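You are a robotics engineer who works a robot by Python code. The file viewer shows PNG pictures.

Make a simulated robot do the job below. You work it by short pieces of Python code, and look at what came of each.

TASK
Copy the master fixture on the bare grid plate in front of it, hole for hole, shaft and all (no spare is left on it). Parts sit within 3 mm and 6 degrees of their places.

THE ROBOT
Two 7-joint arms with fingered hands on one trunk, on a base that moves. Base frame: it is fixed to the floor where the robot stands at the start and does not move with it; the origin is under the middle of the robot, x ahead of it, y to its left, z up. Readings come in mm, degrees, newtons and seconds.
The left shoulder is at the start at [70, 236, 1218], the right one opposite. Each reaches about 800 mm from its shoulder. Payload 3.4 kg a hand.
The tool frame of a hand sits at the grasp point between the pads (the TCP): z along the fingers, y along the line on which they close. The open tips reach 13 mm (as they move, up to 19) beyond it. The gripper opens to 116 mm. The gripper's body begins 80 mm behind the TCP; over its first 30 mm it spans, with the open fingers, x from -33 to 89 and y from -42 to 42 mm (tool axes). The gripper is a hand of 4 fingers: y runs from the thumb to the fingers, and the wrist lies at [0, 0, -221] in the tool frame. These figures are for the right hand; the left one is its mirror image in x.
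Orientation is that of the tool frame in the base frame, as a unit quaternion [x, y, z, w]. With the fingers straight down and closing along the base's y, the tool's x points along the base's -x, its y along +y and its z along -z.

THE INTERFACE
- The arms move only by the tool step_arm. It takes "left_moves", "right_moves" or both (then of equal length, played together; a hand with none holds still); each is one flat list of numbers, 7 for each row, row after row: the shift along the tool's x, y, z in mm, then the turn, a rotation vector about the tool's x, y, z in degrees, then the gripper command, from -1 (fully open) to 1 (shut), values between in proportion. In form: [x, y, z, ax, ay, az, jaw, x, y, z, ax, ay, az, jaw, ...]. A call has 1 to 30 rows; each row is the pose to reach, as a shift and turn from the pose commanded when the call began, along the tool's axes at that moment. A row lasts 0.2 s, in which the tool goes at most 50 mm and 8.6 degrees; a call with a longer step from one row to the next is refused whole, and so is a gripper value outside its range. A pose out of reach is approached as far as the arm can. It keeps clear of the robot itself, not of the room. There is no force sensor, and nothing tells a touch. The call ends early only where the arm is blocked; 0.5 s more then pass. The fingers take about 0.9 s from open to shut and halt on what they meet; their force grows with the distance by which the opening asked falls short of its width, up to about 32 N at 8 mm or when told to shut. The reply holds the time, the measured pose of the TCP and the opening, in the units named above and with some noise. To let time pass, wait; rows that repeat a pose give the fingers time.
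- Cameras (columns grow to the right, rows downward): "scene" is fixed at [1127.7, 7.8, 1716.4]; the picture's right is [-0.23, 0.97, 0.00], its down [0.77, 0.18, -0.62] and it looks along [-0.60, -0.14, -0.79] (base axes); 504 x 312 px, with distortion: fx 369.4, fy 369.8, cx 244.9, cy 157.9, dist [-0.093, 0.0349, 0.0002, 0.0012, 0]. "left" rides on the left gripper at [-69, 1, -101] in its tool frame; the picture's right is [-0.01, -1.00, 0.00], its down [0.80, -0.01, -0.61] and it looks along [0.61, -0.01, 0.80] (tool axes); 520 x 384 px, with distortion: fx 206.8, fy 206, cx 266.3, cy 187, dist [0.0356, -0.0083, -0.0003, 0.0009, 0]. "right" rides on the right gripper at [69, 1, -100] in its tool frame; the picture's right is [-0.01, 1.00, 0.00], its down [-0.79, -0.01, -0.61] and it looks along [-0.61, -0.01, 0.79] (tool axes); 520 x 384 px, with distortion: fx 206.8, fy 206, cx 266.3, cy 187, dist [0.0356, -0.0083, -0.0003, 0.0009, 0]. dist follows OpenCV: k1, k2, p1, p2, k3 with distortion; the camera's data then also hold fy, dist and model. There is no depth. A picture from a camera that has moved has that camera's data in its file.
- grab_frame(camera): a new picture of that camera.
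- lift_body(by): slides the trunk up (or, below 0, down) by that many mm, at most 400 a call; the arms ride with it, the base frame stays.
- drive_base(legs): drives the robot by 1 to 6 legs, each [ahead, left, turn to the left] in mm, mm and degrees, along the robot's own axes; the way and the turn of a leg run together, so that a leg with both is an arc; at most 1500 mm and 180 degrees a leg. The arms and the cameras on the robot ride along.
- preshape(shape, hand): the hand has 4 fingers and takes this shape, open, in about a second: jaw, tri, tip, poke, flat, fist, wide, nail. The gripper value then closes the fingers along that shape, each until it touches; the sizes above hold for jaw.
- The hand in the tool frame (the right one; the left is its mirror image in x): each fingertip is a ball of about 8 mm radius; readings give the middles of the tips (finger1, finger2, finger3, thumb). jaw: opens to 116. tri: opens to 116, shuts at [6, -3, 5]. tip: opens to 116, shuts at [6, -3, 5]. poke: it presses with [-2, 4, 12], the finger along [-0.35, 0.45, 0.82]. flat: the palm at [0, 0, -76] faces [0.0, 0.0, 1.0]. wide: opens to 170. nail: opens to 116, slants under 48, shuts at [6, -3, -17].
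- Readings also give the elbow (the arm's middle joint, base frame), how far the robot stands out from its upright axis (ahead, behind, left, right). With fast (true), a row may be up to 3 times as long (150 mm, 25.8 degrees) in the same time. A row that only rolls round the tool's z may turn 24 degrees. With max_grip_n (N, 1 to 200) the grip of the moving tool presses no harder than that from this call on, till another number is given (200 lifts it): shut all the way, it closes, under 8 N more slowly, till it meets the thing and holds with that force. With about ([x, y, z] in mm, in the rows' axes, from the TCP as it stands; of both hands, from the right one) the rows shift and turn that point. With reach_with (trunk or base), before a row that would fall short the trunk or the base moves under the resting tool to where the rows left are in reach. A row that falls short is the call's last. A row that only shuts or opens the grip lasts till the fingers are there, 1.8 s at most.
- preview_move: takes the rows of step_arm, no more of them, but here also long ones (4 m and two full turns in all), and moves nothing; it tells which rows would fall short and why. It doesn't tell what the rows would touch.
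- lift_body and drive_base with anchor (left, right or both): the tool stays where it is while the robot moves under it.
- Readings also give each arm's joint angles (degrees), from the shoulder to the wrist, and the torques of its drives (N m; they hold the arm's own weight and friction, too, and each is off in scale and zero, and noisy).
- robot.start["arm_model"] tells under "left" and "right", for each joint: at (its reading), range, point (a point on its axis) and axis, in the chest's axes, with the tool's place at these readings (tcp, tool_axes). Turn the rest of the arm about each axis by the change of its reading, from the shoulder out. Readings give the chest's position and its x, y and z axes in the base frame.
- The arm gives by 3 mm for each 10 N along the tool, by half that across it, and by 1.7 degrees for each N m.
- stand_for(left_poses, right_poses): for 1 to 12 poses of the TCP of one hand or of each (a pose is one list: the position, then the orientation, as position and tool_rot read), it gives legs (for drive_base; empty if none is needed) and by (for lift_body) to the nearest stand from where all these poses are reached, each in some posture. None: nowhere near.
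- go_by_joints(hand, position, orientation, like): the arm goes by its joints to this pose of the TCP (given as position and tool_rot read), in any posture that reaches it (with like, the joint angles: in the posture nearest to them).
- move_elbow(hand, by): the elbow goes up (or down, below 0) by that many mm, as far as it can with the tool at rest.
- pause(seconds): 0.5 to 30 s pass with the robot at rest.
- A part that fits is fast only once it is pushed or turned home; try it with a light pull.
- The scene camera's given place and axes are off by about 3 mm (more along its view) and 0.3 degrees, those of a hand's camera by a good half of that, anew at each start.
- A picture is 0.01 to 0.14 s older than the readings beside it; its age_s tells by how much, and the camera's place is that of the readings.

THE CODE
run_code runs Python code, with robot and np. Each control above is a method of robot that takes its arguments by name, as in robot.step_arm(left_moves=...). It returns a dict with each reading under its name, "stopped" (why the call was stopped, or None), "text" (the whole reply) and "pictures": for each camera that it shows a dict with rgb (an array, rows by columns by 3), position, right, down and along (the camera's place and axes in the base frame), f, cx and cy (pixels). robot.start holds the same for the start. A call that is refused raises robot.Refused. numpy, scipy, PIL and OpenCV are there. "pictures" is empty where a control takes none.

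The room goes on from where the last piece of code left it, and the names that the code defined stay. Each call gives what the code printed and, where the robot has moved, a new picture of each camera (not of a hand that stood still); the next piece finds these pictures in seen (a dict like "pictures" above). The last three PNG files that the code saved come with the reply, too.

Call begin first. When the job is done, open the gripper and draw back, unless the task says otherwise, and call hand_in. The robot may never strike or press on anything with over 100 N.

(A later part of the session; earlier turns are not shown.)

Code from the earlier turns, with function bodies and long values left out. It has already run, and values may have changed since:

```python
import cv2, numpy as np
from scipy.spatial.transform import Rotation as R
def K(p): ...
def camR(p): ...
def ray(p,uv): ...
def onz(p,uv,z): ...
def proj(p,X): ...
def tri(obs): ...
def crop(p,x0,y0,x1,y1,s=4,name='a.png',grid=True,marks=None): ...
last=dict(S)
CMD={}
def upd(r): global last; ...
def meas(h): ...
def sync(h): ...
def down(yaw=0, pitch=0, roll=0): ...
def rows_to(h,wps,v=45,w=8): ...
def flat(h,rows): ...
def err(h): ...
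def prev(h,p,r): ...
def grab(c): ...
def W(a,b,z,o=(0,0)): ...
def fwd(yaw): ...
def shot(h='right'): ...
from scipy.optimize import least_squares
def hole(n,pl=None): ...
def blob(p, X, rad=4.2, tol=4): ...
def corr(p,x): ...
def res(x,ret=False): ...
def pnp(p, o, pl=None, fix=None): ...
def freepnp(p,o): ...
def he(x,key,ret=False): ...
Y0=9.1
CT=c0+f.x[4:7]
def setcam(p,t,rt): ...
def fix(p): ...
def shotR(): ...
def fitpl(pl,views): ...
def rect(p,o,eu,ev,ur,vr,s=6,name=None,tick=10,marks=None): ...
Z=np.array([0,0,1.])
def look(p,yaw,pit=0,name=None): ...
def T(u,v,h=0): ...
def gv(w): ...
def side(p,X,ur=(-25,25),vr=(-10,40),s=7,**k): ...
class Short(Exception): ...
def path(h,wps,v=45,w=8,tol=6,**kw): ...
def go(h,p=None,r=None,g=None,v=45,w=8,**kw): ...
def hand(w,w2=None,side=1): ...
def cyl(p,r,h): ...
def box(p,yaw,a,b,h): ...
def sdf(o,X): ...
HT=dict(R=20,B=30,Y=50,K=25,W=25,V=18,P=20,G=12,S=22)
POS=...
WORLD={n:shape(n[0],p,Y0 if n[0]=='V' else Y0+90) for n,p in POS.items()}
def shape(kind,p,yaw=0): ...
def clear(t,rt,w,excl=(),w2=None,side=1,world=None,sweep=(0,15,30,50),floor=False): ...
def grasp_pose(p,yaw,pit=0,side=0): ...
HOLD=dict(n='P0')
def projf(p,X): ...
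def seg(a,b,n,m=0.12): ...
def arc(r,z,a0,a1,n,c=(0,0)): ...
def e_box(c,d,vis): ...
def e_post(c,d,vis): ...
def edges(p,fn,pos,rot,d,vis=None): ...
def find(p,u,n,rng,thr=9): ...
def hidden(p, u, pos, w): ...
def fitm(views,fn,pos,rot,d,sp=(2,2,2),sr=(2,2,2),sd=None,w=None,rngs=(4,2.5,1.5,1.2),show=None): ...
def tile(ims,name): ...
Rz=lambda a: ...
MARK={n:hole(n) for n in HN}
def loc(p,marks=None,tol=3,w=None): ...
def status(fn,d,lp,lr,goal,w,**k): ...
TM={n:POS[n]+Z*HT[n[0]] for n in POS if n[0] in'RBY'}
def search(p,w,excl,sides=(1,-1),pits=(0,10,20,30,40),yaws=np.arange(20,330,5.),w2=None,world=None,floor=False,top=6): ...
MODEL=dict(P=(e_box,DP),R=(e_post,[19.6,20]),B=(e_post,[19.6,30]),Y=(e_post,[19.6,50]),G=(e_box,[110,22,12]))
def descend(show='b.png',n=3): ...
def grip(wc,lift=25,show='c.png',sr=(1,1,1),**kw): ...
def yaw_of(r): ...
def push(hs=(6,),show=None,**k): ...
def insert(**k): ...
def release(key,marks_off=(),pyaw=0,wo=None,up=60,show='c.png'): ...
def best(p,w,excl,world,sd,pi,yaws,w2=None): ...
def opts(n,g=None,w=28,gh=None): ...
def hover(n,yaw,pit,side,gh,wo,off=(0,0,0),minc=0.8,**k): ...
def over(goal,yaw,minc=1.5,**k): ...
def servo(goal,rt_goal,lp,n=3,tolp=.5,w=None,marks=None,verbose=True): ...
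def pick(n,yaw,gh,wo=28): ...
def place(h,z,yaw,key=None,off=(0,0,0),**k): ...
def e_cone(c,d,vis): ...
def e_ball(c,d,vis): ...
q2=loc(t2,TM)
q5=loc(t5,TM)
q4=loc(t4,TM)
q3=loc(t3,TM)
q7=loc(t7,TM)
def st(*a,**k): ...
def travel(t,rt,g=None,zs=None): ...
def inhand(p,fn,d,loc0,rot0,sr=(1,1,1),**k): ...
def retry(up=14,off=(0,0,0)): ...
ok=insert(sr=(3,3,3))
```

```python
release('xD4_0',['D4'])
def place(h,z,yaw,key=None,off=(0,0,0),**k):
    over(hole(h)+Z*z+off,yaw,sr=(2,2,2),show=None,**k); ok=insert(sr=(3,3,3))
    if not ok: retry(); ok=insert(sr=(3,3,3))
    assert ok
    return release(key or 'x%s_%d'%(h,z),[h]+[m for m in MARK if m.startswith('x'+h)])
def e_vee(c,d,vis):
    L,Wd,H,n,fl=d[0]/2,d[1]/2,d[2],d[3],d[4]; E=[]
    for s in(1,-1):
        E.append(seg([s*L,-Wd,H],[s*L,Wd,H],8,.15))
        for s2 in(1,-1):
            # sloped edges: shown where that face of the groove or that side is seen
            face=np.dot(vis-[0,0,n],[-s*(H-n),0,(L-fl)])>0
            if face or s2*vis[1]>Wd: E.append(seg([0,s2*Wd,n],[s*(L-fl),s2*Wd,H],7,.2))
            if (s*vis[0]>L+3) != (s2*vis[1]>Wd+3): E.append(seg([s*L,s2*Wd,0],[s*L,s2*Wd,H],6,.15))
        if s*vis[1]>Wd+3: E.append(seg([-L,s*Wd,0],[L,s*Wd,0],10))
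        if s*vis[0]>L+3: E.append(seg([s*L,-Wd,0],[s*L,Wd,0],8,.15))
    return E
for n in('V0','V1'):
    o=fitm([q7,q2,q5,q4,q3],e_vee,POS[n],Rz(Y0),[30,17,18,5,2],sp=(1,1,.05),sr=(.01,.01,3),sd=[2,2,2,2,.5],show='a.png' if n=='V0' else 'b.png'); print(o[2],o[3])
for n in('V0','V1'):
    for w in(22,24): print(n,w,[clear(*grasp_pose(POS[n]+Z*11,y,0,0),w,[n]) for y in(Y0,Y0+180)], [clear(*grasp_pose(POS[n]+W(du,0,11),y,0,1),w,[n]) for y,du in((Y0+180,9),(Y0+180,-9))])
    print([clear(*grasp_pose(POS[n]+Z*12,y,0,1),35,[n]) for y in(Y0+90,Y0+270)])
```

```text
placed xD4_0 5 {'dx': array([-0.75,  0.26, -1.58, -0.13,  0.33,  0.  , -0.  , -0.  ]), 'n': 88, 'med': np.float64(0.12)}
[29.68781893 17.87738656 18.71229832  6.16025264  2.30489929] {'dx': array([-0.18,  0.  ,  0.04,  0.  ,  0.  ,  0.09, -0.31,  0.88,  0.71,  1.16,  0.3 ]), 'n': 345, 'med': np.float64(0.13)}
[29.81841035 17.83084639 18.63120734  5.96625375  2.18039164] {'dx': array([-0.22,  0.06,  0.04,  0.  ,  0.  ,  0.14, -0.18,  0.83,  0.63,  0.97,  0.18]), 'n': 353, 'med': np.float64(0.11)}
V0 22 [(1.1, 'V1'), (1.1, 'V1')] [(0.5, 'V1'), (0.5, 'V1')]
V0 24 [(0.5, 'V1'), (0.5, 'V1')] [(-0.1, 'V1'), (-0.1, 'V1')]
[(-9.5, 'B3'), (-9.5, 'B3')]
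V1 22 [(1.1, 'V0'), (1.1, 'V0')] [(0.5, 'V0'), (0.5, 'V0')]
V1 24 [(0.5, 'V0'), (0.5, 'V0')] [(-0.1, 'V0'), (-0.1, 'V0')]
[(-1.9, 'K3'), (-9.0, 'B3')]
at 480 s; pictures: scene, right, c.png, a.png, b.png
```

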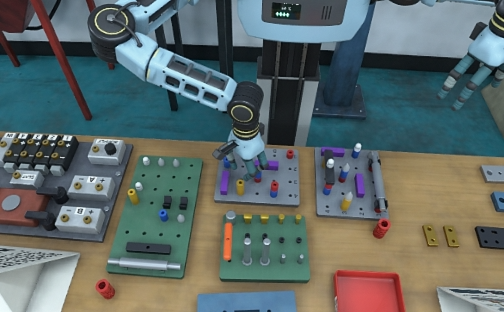

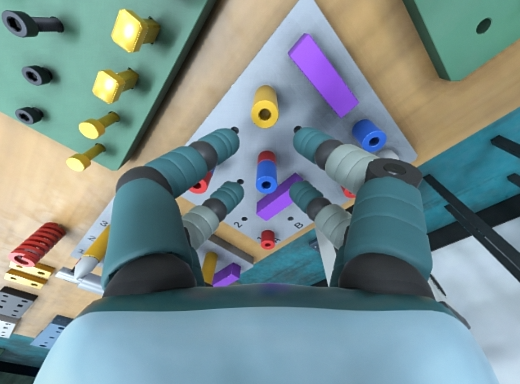

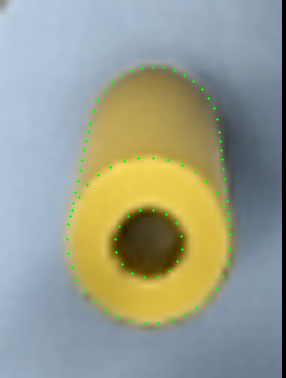

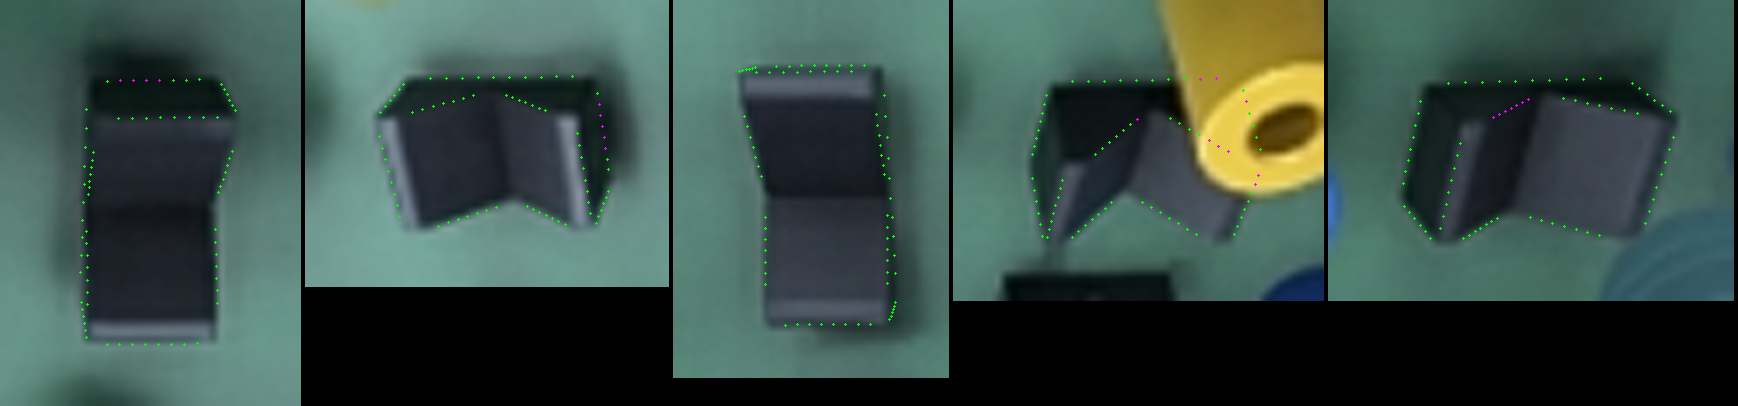

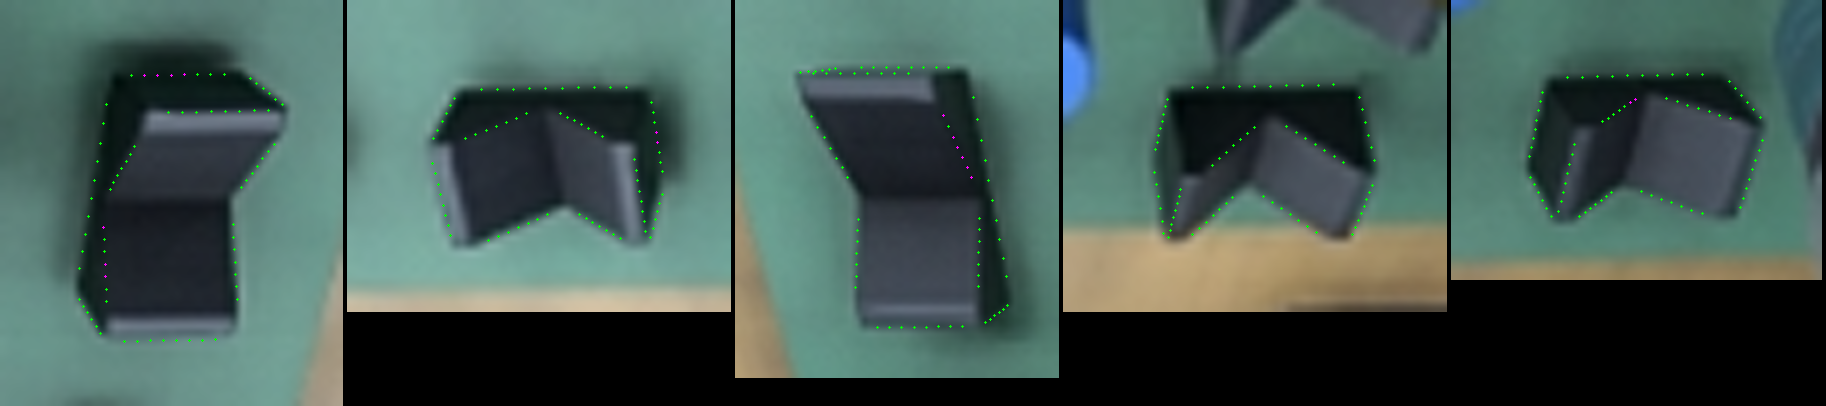

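```python
MODEL['V']=(e_vee,[29.8,17.9,18.6,6.05,2.2])
for n in('V0','V1'): WORLD[n]=[box(POS[n],Y0,30,18,18.6)]
hover('V1',Y0+180,0,0,11.5,21,pyaw=Y0); descend();
```

```text
clear (1.5, 'V0')
marks 7 0.12 [-0.17 -1.43 -0.01 -0.01 -0.03 -0.08] part {'dx': array([-0.43, -0.03, -0.23, -0.07,  0.19, -0.04, -0.  , -0.  , -0.  , -0.  , -0.  ]), 'n': 63, 'med': np.float64(0.1)}
shift [ 0.31  1.87 -0.43]
low 5 0.09 [-0.68 -0.82 -1.53] {'dx': array([-0.05, -0.02,  0.26,  0.01,  0.25, -0.14,  0.  ,  0.  , -0.  ,  0.  ,  0.  ]), 'n': 58, 'med': np.float64(0.17)}
low 5 0.08 [-0.21 -0.37 -0.25] {'dx': array([-0.13,  0.03,  0.08, -0.02,  0.22,  0.15,  0.  ,  0.  , -0.  ,  0.  ,  0.  ]), 'n': 55, 'med': np.float64(0.19)}
at 487 s; pictures: scene, right, a.png, b.png
```

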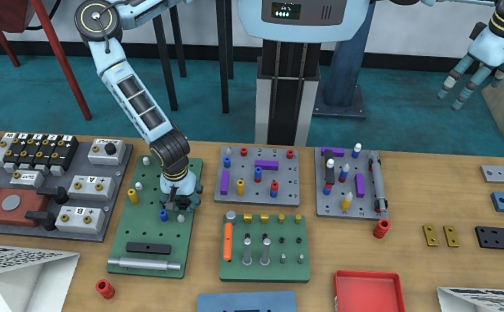

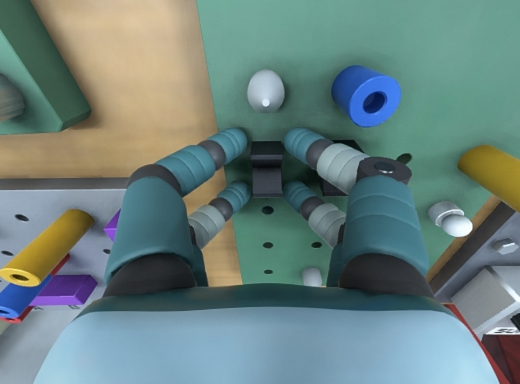

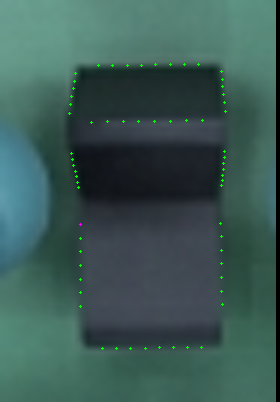

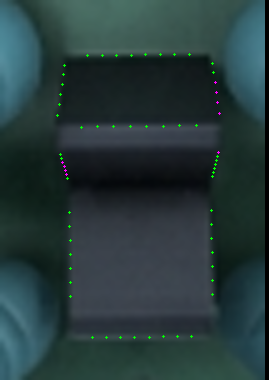

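```python
grip(9,sr=(3,3,3))
```

```text
opening 10.8 [[18.9, 5.5, 0.3], [-18.7, 8.4, 2.6], [-18.7, -8.3, 2.8], [19.3, -7.9, 1.9]]
opening 9.6 [0.3 0.3 1.2]
in hand [-0.38  0.4  16.89] -> [-0.48  0.82 16.9 ] [-4.2  1.8  2.1] {'dx': array([-0.03, -0.43, -0.01, -3.81, -2.42, -2.14, -0.  , -0.  ,  0.  ,  0.  ,  0.  ]), 'n': 26, 'med': np.float64(0.18)}
at 491 s; pictures: scene, right, c.png
```

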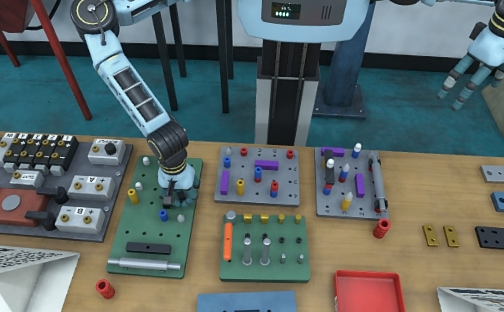

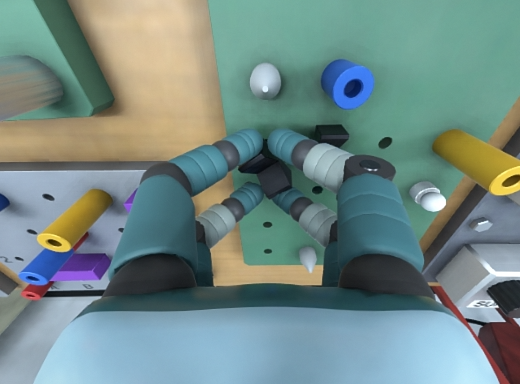

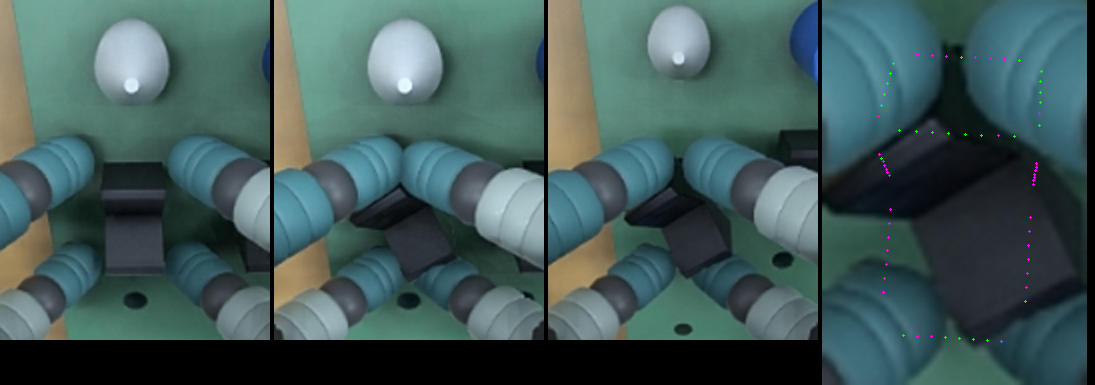

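```python
c=CMD['right'][0]-Z*25
ims=[]
for h in(12,6,0):
    go('right',c+Z*h,v=2.5); s=shotR(); print(h,err('right')[0]); ims.append(crop(s,215,110,320,220,4,None,False))
ims.append(crop(HOLD['s1'],215,110,320,220,4,None,False)); tile(ims,'a.png')
```

```text
12 [ 0.1 -1.4  1.1]
6 [ 0.4 -0.2  1.9]
0 [ 0.5 -0.7  1.2]
at 496 s; pictures: scene, right, a.png
```

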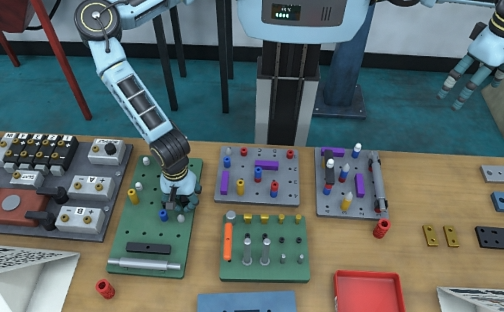

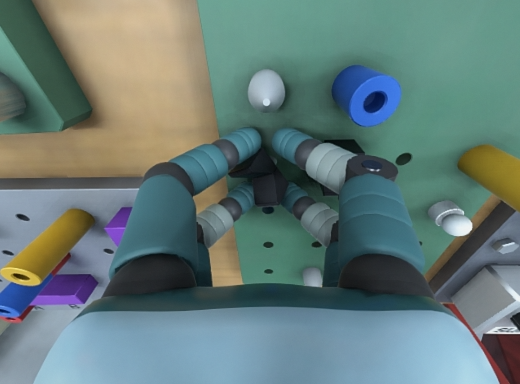

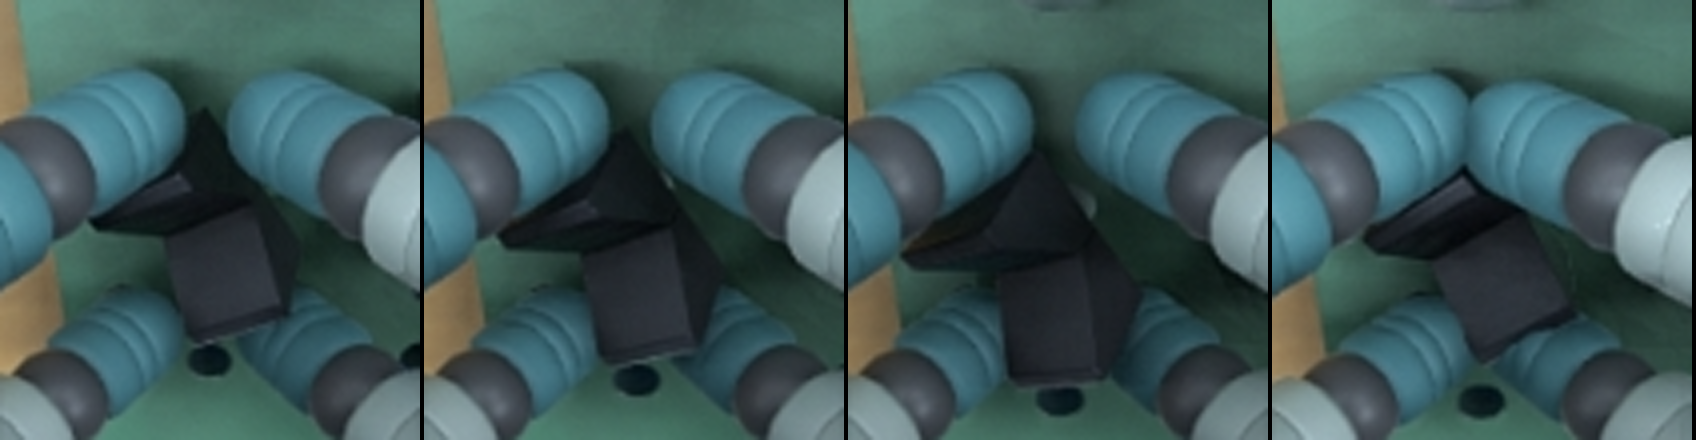

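```python
s=shotR(); q=loc(s,TM,w=10); t,rt=q['pose']
X=np.array([[-15,9,18.6],[-15,-9,18.6],[0,9,6],[0,-9,6],[15,9,18.6],[15,-9,18.6],[15,-9,0],[-15,-9,0]])
U=np.array([[255.5,205.8],[278.3,204.5],[252,177.5],[273.8,173.3],[227.5,174],[248.8,166.5],[261.5,148.3],[287.8,182]])
def pnp_part(q,X,U,p0,r0):
    ff=least_squares(lambda x:(projf(q,p0+x[:3]+(R.from_rotvec(x[3:])*r0).apply(X))-U).ravel(),np.zeros(6))
    return p0+ff.x[:3],R.from_rotvec(ff.x[3:])*r0,ff.fun.round(1)
p_,r_,e=pnp_part(q,X,U,POS['V1'],Rz(Y0-30)); print(e)
o=fitm([q],e_vee,p_,r_,MODEL['V'][1],sp=(1.5,1.5,1.5),sr=(3,3,3),show='a.png'); print(o[3]); p_,r_=o[:2]
print('rel hole',(p_-POS['V1']).round(1),'axis',r_.apply(Z).round(2),'x',r_.apply([1,0,0]).round(2),'peg tip',(p_+r_.apply([0,0,-10])-POS['V1']).round(1))
print('in tool',rt.inv().apply(p_-t).round(1)); print(last['right_fingertips'],last['right_opening'])
for f_ in last['right_fingertips']: print(r_.inv().apply(t+rt.apply(f_)-p_).round(1))
crop(q,200,100,330,230,8,'b.png',marks=projf(q,np.array([POS['V1'],p_+r_.apply([0,0,-10])])));
```

```text
[ 1.1  0.7 -0.5 -0.4 -0.5  0.  -1.5 -0.9  0.4 -0.2  0.1  1.1  1.  -1.1 -0.1  0.9]
{'dx': array([ 1.27, -0.07,  2.61,  1.46,  1.13, -1.02,  0.  ,  0.  , -0.  , -0.  ,  0.  ]), 'n': 66, 'med': np.float64(0.2)}
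rel hole [-2.6  0.5  6.9] axis [-0.23  0.33  0.91] x [ 0.76  0.65 -0.04] peg tip [-0.3 -2.8 -2.2]
in tool [-2.3 -0.3 10.2]
[[19.0, 10.3, 4.2], [-19.5, 12.3, 4.4], [-19.6, -11.5, 4.7], [18.9, -11.2, 4.3]] 8.3
[ 12.3 -21.1  -2. ]
[-21.5  -3.4   3.6]
[-9.2 15.  12.1]
[23.4 -4.4  5.8]
at 497 s; pictures: scene, a.png, b.png
```

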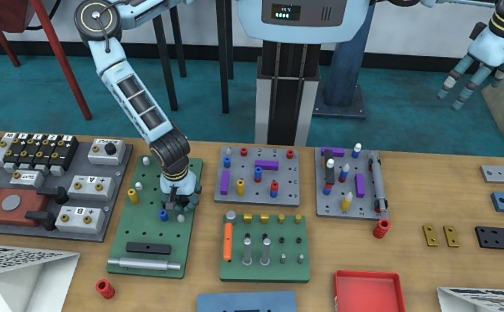

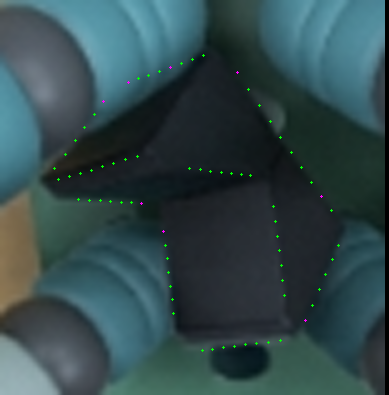

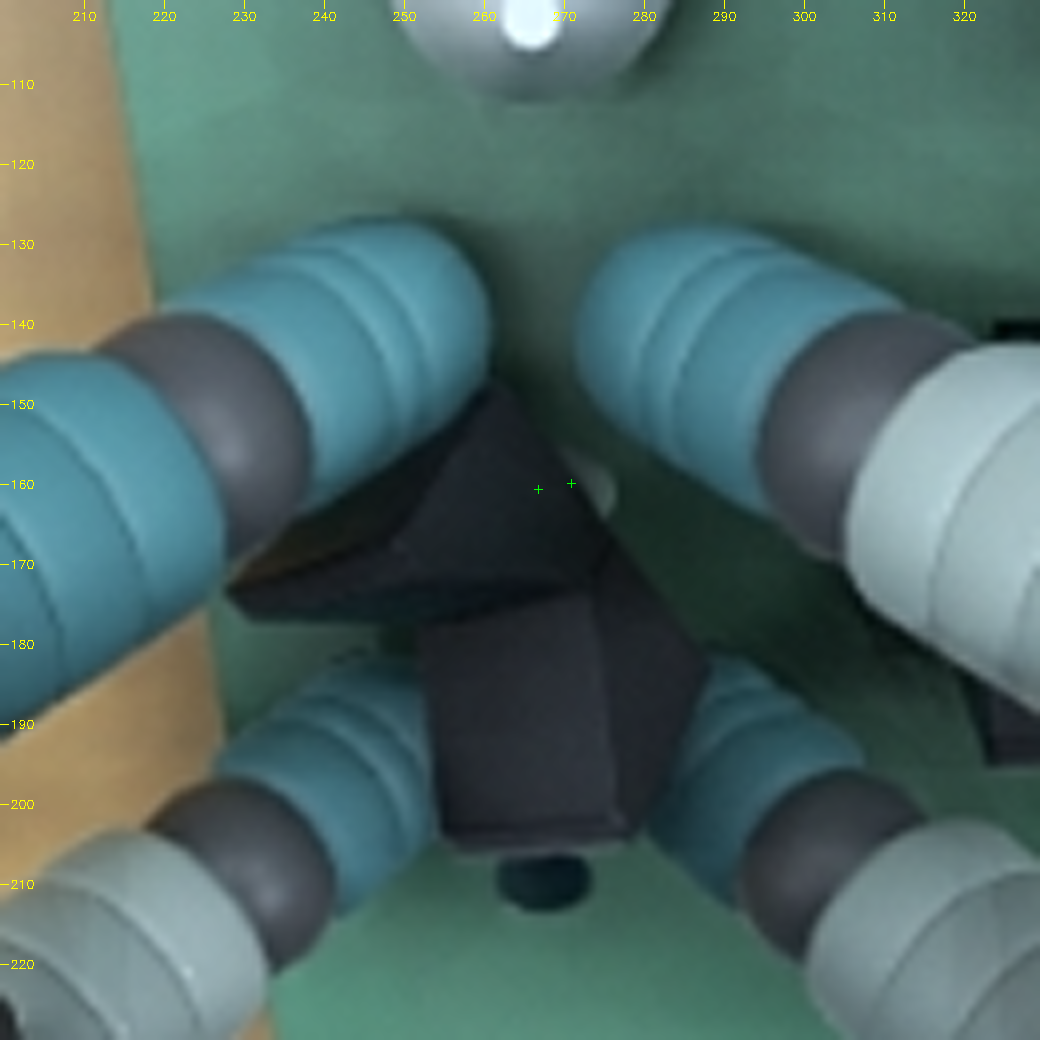

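```python
HOLD['lp']=np.array([-1.2,-.3,8.5]); HOLD['lr']=rt.inv()*r_
ims=[crop(q,215,110,320,220,4,None,False)]
for h in(8,30):
    go('right',c+Z*h,v=3); s=shotR(); ims.append(crop(s,215,110,320,220,4,None,False)); print(last['right_opening'],last['right_fingertips'])
upd(robot.pause(seconds=3)); s=shotR(); ims.append(crop(s,215,110,320,220,4,None,False)); tile(ims,'a.png')
g=dict(s); g['rgb']=(255*(s['rgb']/255.)**.55).astype(np.uint8); crop(g,215,130,305,220,11,'b.png');
```

```text
8.3 [[19.0, 10.3, 4.2], [-19.5, 12.3, 4.4], [-19.6, -11.5, 4.7], [18.9, -11.2, 4.3]]
8.3 [[19.0, 10.3, 4.2], [-19.5, 12.3, 4.4], [-19.6, -11.5, 4.7], [18.9, -11.2, 4.3]]
at 504 s; pictures: scene, right, a.png, b.png
```

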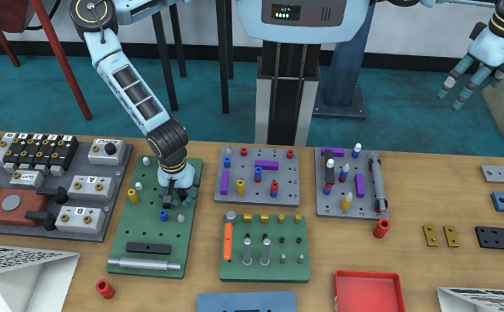

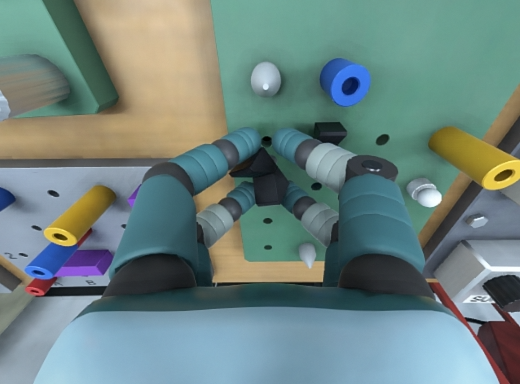

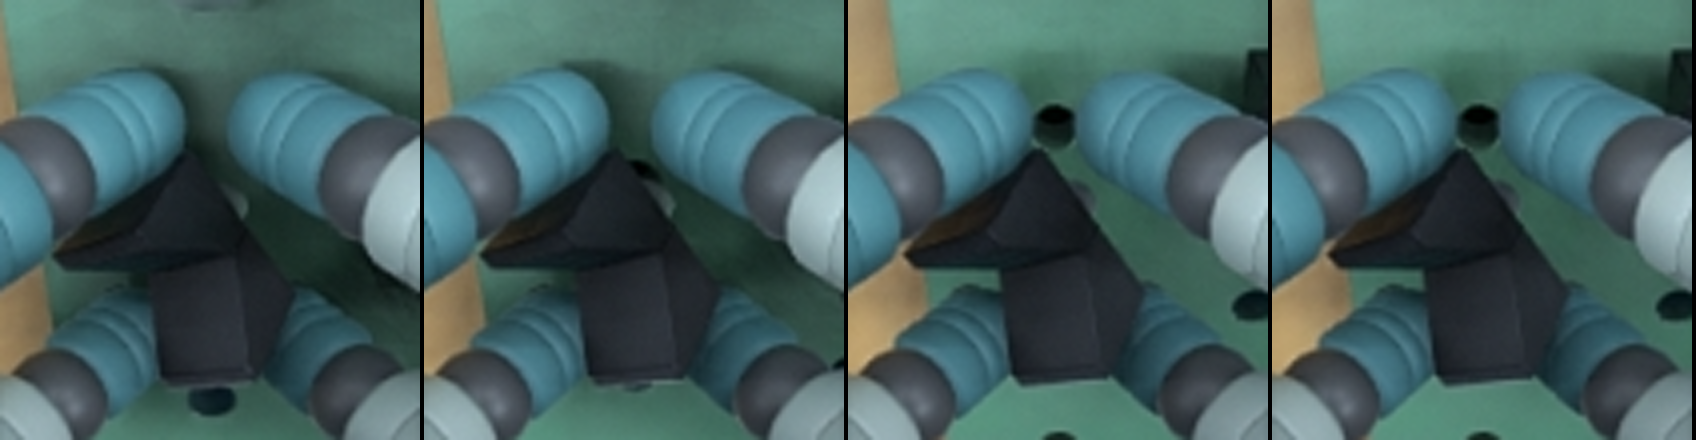

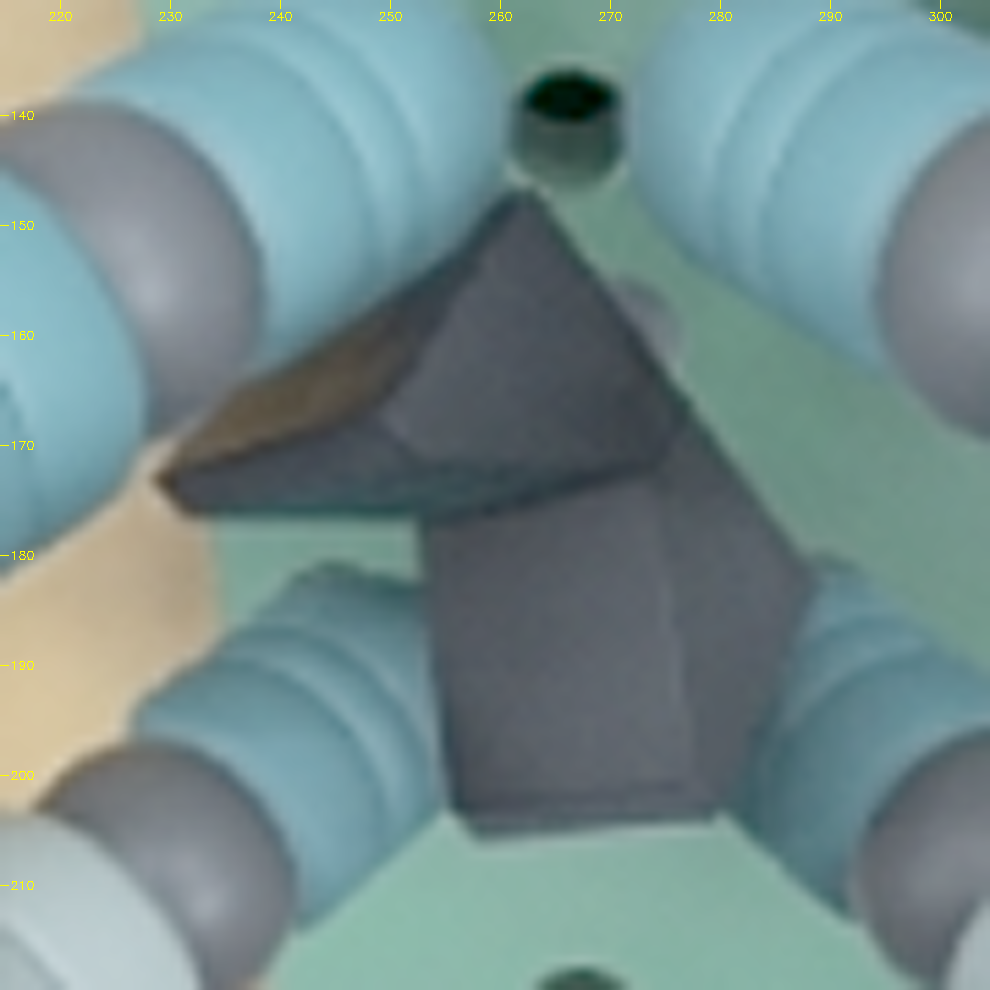

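```python
L,Wd_,H_,n_,fl=14.9,8.95,18.6,6.05,2.2
X=np.array([[L,Wd_,H_],[L-fl,Wd_,H_],[L,-Wd_,H_],[L-fl,-Wd_,H_],[L,-Wd_,0],[0,-Wd_,n_],[0,Wd_,n_],[fl-L,Wd_,H_],[-L,Wd_,H_],[-L,-Wd_,H_],[fl-L,-Wd_,H_],[-L,-Wd_,0]])
U=np.array([[228.4,173.1],[231.5,176.6],[248.9,167],[252,170.6],[262.3,146.4],[274,171.5],[252.5,177.2],[255.1,203.1],[257.7,206],[279.8,203.9],[277.4,201],[288.6,181.5]])
t,rt=s['pose']; p_,r_,e=pnp_part(s,X,U,t+rt.apply(HOLD['lp']),rt*HOLD['lr']); print(e)
print('in tool',rt.inv().apply(p_-t).round(2),'axis',r_.apply(Z).round(3),'x',r_.apply([1,0,0]).round(3))
for f_ in last['right_fingertips']: print(r_.inv().apply(t+rt.apply(f_)-p_).round(1))
def e_vee2(c,d,vis):
    E=e_vee(c,d,vis); L,Wd,H,n,fl=d[0]/2,d[1]/2,d[2],d[3],d[4]
    E.append(seg([0,-Wd,n],[0,Wd,n],8,.15)); return E
o=fitm([g],e_vee2,p_,r_,MODEL['V'][1],sp=(1,1,1),sr=(2,2,2),rngs=(1.5,1.2,1),show='a.png'); print(o[3],rt.inv().apply(o[0]-t).round(2))
peg=np.array([p_+r_.apply([3.75*np.cos(a),3.75*np.sin(a),-9]) for a in np.arange(0,6.28,.4)])
crop(g,245,135,300,190,12,'b.png',marks=projf(s,peg))
lpV,lrV=rt.inv().apply(p_-t),rt.inv()*r_
ax=np.cross(r_.apply(Z),Z); Ru=R.from_rotvec(ax/np.linalg.norm(ax)*np.arcsin(np.linalg.norm(ax)))
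for dy in(-90,-60,-30,0,30,60):
    rg=Rz(dy)*Ru*rt; print(dy,[clear(POS[k]+Z*HT[k[0]]-rg.apply(lpV),rg,14,[k],floor=True) for k in('B3','Y0')],prev('right',POS['B3']+Z*60,rg)[:60].split('\n')[0])
```

```text
[ 0.1  0.6 -0.6 -0.3  0.5  0.3 -0.1 -0.3  0.7 -0.2 -0.8 -0.  -0.1 -0.4  0.8  0.7  0.1 -0.1 -0.6 -0.5 -0.2  0.   0.3  0.1]
in tool [-2.    0.05 11.64] axis [-0.271  0.343  0.899] x [ 0.739  0.673 -0.035]
[ 11.6 -21.5  -1.7]
[-21.6  -3.4   5.5]
[-8.7 14.5 14.4]
[23.3 -5.5  6.6]
{'dx': array([-0.41, -0.14, -0.06,  0.4 , -0.35, -1.25,  0.  ,  0.  , -0.  ,  0.  ,  0.  ]), 'n': 78, 'med': np.float64(0.21)} [-2.43  0.12 11.7 ]
-90 [(10.1, 'V0'), (26.2, 'W1')] every row is in reach
-60 [(8.1, 'V0'), (14.9, 'panel')] every row is in reach
-30 [(8.3, 'V0'), (9.6, 'panel')] every row is in reach
0 [(13.3, 'V0'), (13.3, 'panel')] every row is in reach
30 [(17.5, 'floor'), (20.6, 'panel')] every row is in reach
60 [(11.4, 'K3'), (32.1, 'panel')] every row is in reach
at 504 s; pictures: scene, a.png, b.png
```

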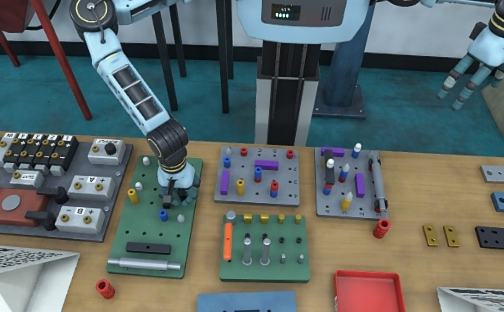

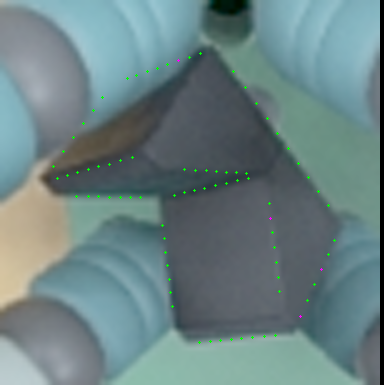

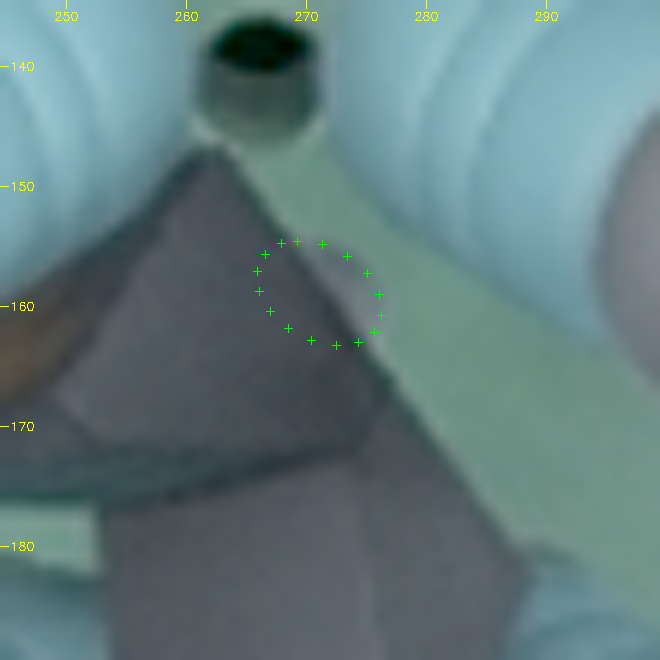

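```python
def gam(p): g=dict(p); g['rgb']=(255*(p['rgb']/255.)**.55).astype(np.uint8); return g
for k,y in(('s0',Y0),('s1',Y0+38)):
    qq=loc(HOLD[k],TM,w=15) if k=='s1' else HOLD[k]
    o=fitm([gam(qq)],e_vee2,POS['V1'],Rz(y),MODEL['V'][1],sp=(4,4,4),sr=(2,2,5),show='a.png' if k=='s0' else 'b.png'); print(k,o[3])
for z in(8,10,12):
    d=lpV-CT; d/=d[2]; l=lpV+d*(z-lpV[2])
    o=fitm([g],e_vee2,t+rt.apply(l),r_,MODEL['V'][1],sp=(4,4,4),sr=(2,2,2),rngs=(2,1.5,1.2)); print(z,rt.inv().apply(o[0]-t).round(2),o[3]['med'],o[1].apply(Z).round(3))
```

```text
s0 {'dx': array([-0.35, -0.03,  1.09, -0.48,  1.67,  0.11,  0.  , -0.  , -0.  ,  0.  ,  0.  ]), 'n': 67, 'med': np.float64(0.11)}
s1 {'dx': array([-5.54, -0.35, -4.38, -1.9 ,  4.79, -3.22, -0.  ,  0.  , -0.  ,  0.  ,  0.  ]), 'n': 72, 'med': np.float64(0.32)}
8 [-2.35  0.12 11.59] 0.25 [-0.268  0.341  0.901]
10 [-2.41  0.14 11.64] 0.26 [-0.266  0.342  0.901]
12 [-2.43  0.12 11.68] 0.24 [-0.267  0.342  0.901]
at 504 s; pictures: a.png, b.png
```

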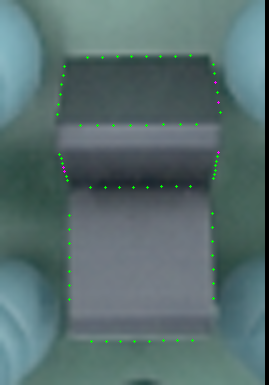

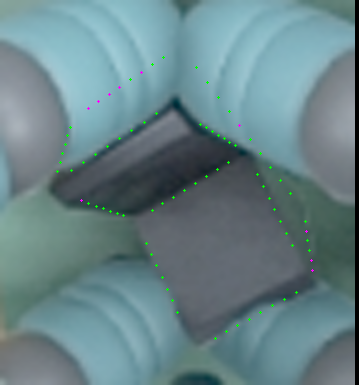

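```python
o=fitm([g],e_vee2,p_,r_,MODEL['V'][1],sp=(1,1,1),sr=(2,2,2),rngs=(1.5,1.2,1)); l=rt.inv().apply(o[0]-t); lrV=rt.inv()*o[1]
d=l-CT; d/=d[2]; lpV=l+d*(10.7-l[2]); print(lpV)
ax=np.cross(o[1].apply(Z),Z); Ru=R.from_rotvec(ax/np.linalg.norm(ax)*np.arcsin(np.linalg.norm(ax)))
rg=Rz(30)*Ru*rt; goal=POS['B3']+Z*30; sRef=s
HOLD.update(lp=lpV,lr=lrV,goal=goal,rg=rg)
go('right',c+Z*62,v=10); go('right',goal+Z*35-rg.apply(lpV),rg,v=10,w=3)
q=loc(shotR(),TM,w=10); print(q['nm'],q['rms'],q['marks']); b=blob(q,goal); print(None if b is None else onz(q,b[0],goal[2])-goal)
tile([crop(gam(x),215,90,320,220,4,None,False) for x in(sRef,q)],'a.png')
```

```text
[-1.79842537  0.12333143 10.7       ]
6 0.21 ['G0', 'hP0a', 'hP0b', 'hP1a', 'hP1b', 'hV1']
None
at 509 s; pictures: scene, right, a.png
```

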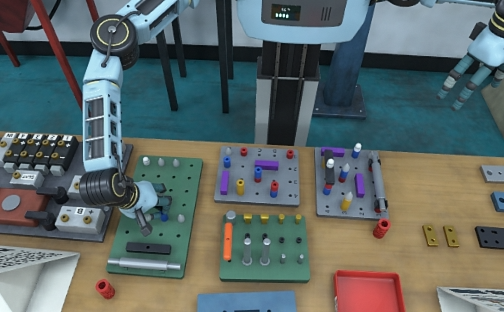

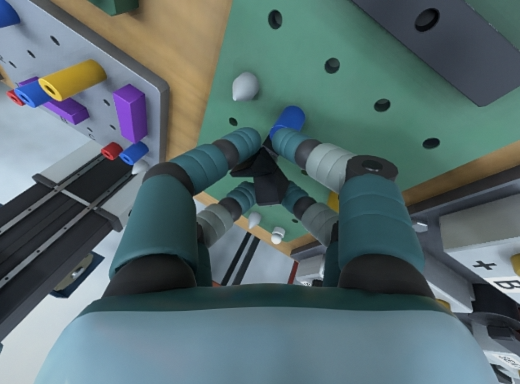

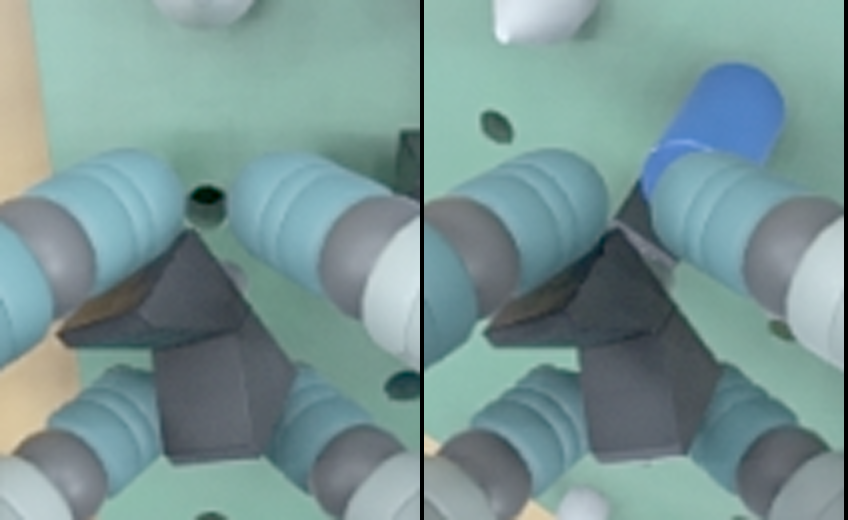

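```python
t,rt=q['pose']; go('right',goal+Z*13-rg.apply(lpV)+(CMD['right'][0]-t),rg,v=5)
q,e=servo(goal+Z*13,rg,lpV,w=10,marks=TM,n=4)
circ=lambda c,r:np.array([c+[r*np.cos(a),r*np.sin(a),0] for a in np.arange(0,6.28,.39)])
o2=fitm([q],e_post,POS['B3'],Rz(0),[19.9,30],sp=(1,1,.1),sr=(.3,.3,.01),w=10,show='b.png'); print(o2[3])
crop(gam(q),235,110,315,190,12,'a.png',marks=projf(q,np.vstack([circ(goal,4.2),circ(goal,10)])));
```

```text
servo [ 0.85 -0.13  0.04] [-0.06  0.54 -0.18] 7 0.23
 servo [-0.45  0.49 -0.22] [-0.43 -0.11  0.36] 7 0.23
 servo [-0.11 -0.04  0.49] [ 0.09  0.01 -0.16] 7 0.2
{'dx': array([-1.06,  0.13, -0.01, -0.25, -0.19, -0.  , -0.  ,  0.  ]), 'n': 50, 'med': np.float64(0.26)}
at 514 s; pictures: scene, right, b.png, a.png
```

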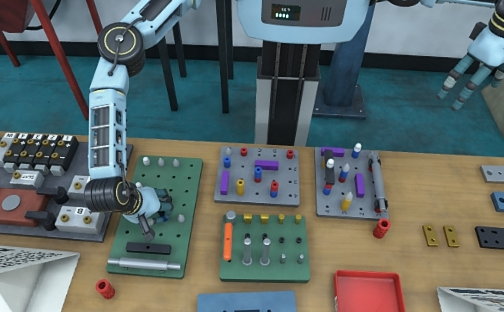

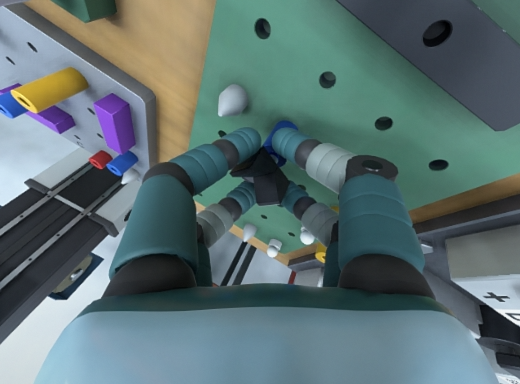

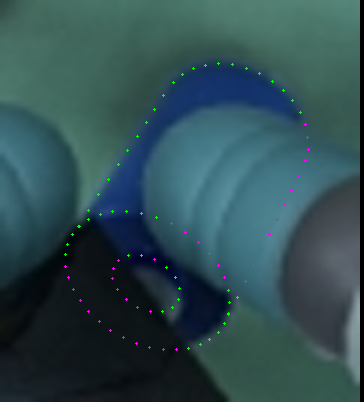

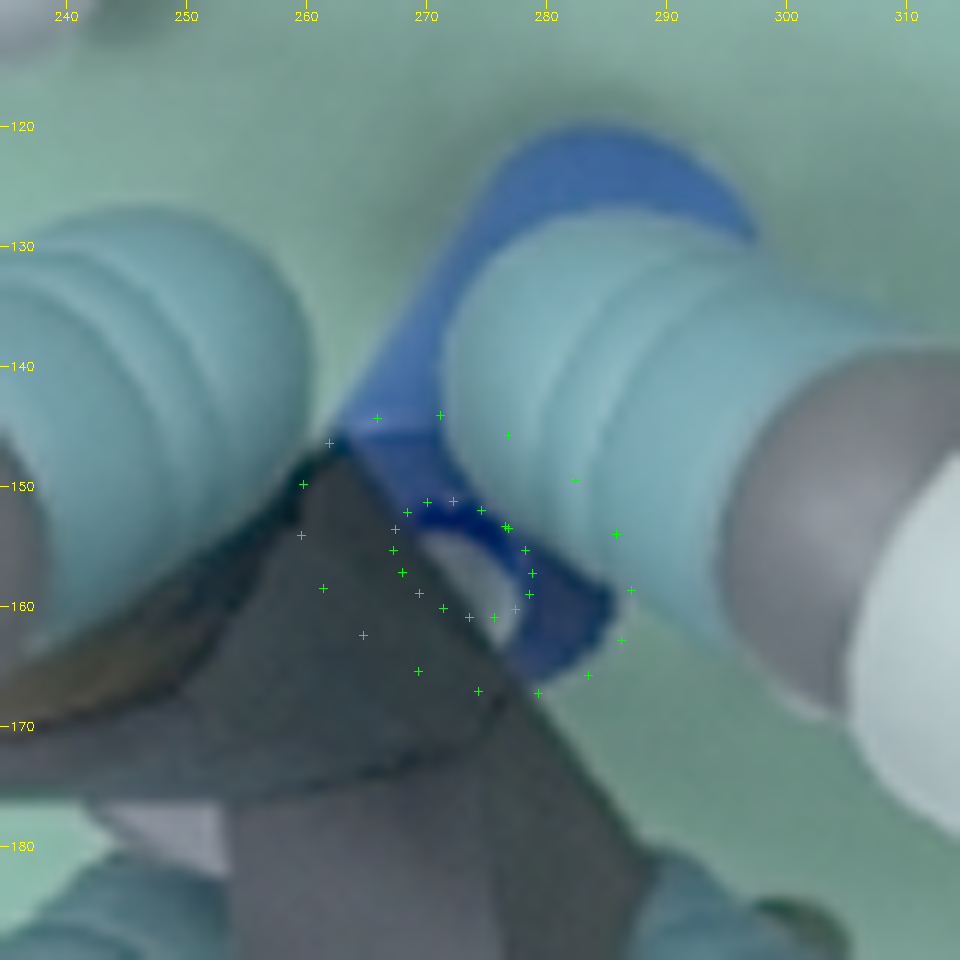

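```python
goal2=goal+[-.95,.12,0]
q,e=servo(goal2+Z*12.5,rg,lpV,w=10,marks=TM,n=3); c0v=CMD['right'][0]+np.r_[e[:2]*.4,e[2]]-Z*12.5
ims=[crop(gam(q),220,130,300,215,4,None,False)]
for h in(10,8,6):
    go('right',c0v+Z*h,v=1.5); q=loc(shotR(),TM,w=10); t,rt=q['pose']
    o=fitm([gam(q)],e_vee2,t+rt.apply(l),rt*lrV,MODEL['V'][1],sp=(1,1,1),sr=(3,3,3),rngs=(2.5,1.5,1.2))
    print(h,(t+rt.apply(lpV)-goal2).round(2),o[3]['dx'][:6]); ims.append(crop(gam(q),220,130,300,215,4,None,False))
    if np.abs(o[3]['dx'][3:6]).max()>4: break
tile(ims,'a.png')
```

```text
servo [-1.06  0.15 -0.02] [ 0.07 -0.   -0.15] 7 0.21
 servo [-0.44  0.45 -0.09] [ 0.08 -0.   -0.19] 8 0.37
 servo [ 0.37 -0.49 -0.27] [ 0.12  0.02 -0.15] 7 0.21
10 [ 0.02  0.51 10.71] [ 0.01 -0.14 -0.5   0.04  0.08  0.7 ]
8 [-0.1   0.48  8.05] [ 0.51 -0.21  0.05 -0.25  0.26  0.28]
6 [0.17 0.61 6.12] [ 0.01 -0.36 -0.45 -0.43  0.98  0.82]
at 520 s; pictures: scene, right, a.png
```

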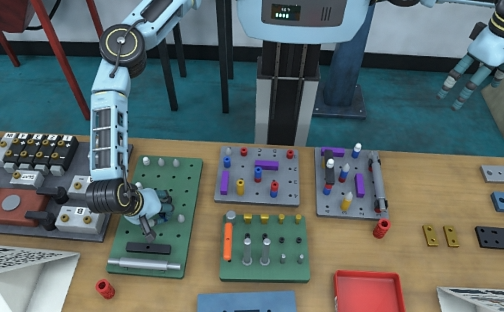

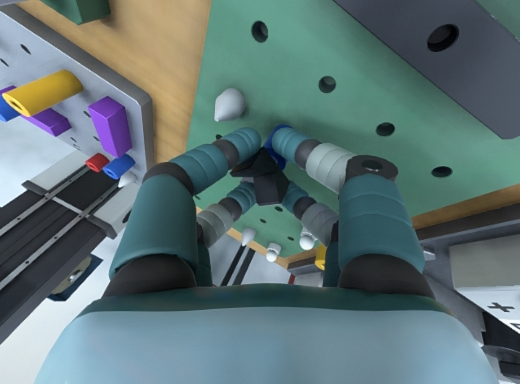

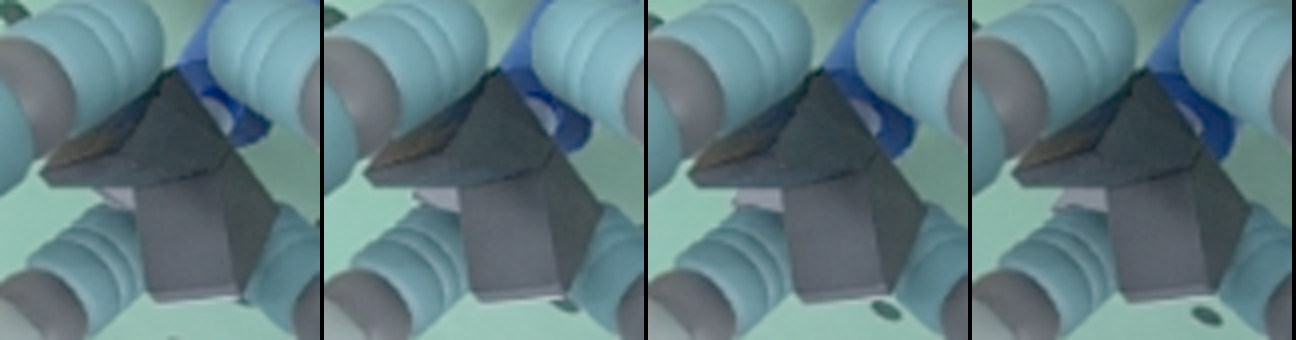

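```python
go('right',c0v+Z*.5,v=1.5); q=loc(shotR(),TM,w=10); t,rt=q['pose']; print((t+rt.apply(lpV)-goal2).round(2))
print(clear(t,rt,34,['B3'],floor=True))
go('right',g=gv(34)); s1=shotR(); go('right',c0v+Z*55,v=6)
yV=np.degrees(np.arctan2(*((rg*lrV).apply([1,0,0])[[1,0]]))); print(yV)
POS['V1']=goal2.copy(); WORLD['V1']=[box(goal2,yV,30,18,18.6)]; TM.pop('B3')
for k in('hP0a','hP0b','hP1a','hP1b'): TM[k]=TM[k]+W(.9,0,0)
t,rt=grasp_pose(goal2+Z*50,yV+90,0,1); go('right',t,rt,g=gv(38),v=15,w=5)
q=loc(shotR(),TM,w=38); o=fitm([gam(q)],e_vee2,goal2,Rz(yV),MODEL['V'][1],sp=(1,1,.5),sr=(1,1,8),show='a.png'); print(q['nm'],q['rms'],o[3])
```

```text
[0.22 0.27 0.33]
(11.8, 'K3')
71.41566247714482
9 0.21 {'dx': array([ 1.57,  0.85,  0.6 , -0.24,  1.28,  3.74,  0.  ,  0.  ,  0.  , -0.  ,  0.  ]), 'n': 73, 'med': np.float64(0.19)}
at 529 s; pictures: scene, right, a.png
```

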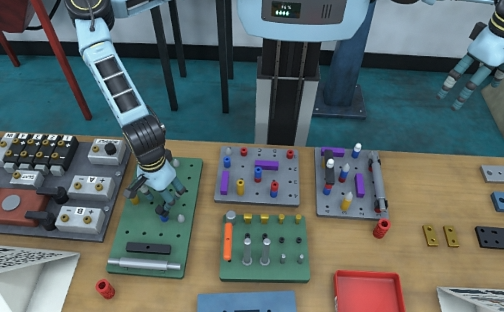

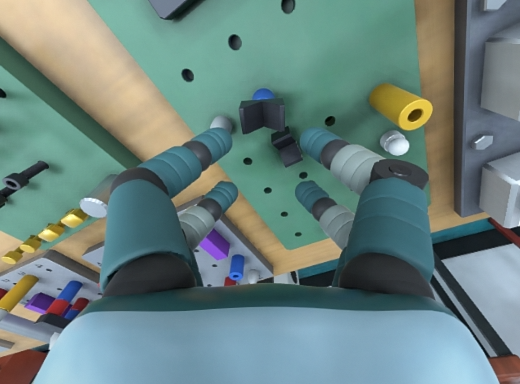

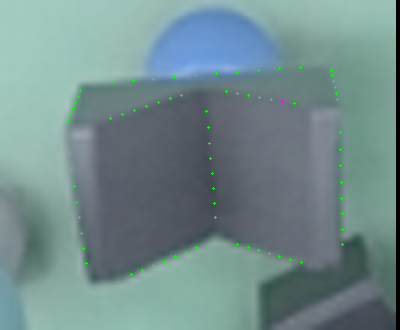

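```python
_find=find; GAM=[True]
def find(p,u,n,rng,thr=9): return _find(gam(p) if GAM[0] else p,u,n,rng,thr)
MODEL['V']=(e_vee2,MODEL['V'][1])
yV=yV+3.7; POS['V1']=np.r_[o[0][:2],goal2[2]]
WORLD['B3_']=WORLD.pop('B3')
hover('V1',yV+90,0,1,8.5,38,pyaw=yV,minc=.5); descend(n=2); yv=np.degrees(np.arctan2(*((HOLD['lr']).apply([1,0,0])[[1,0]]))); print(yv)
```

```text
clear (9.7, 'B3_')
marks 8 0.2 [-0.95  0.32 -0.08 -0.2  -0.1  -0.  ] part {'dx': array([ 0.13,  0.17,  0.38, -0.  ,  0.19, -0.88,  0.  ,  0.  ,  0.  , -0.  , -0.  ]), 'n': 73, 'med': np.float64(0.26)}
shift [-0.29  0.48 -1.37]
low 8 0.35 [ 0.1   0.29 -1.02] {'dx': array([ 0.1 ,  0.16,  0.33,  0.05,  0.04,  0.16,  0.  ,  0.  ,  0.  , -0.  ,  0.  ]), 'n': 65, 'med': np.float64(0.17)}
low 8 0.34 [-0.07  0.1  -0.25] {'dx': array([-0.05,  0.11,  0.25,  0.05,  0.08, -0.13,  0.  ,  0.  ,  0.  , -0.  , -0.  ]), 'n': 66, 'med': np.float64(0.18)}
-88.77799498271995
at 533 s; pictures: scene, right, a.png, b.png
```

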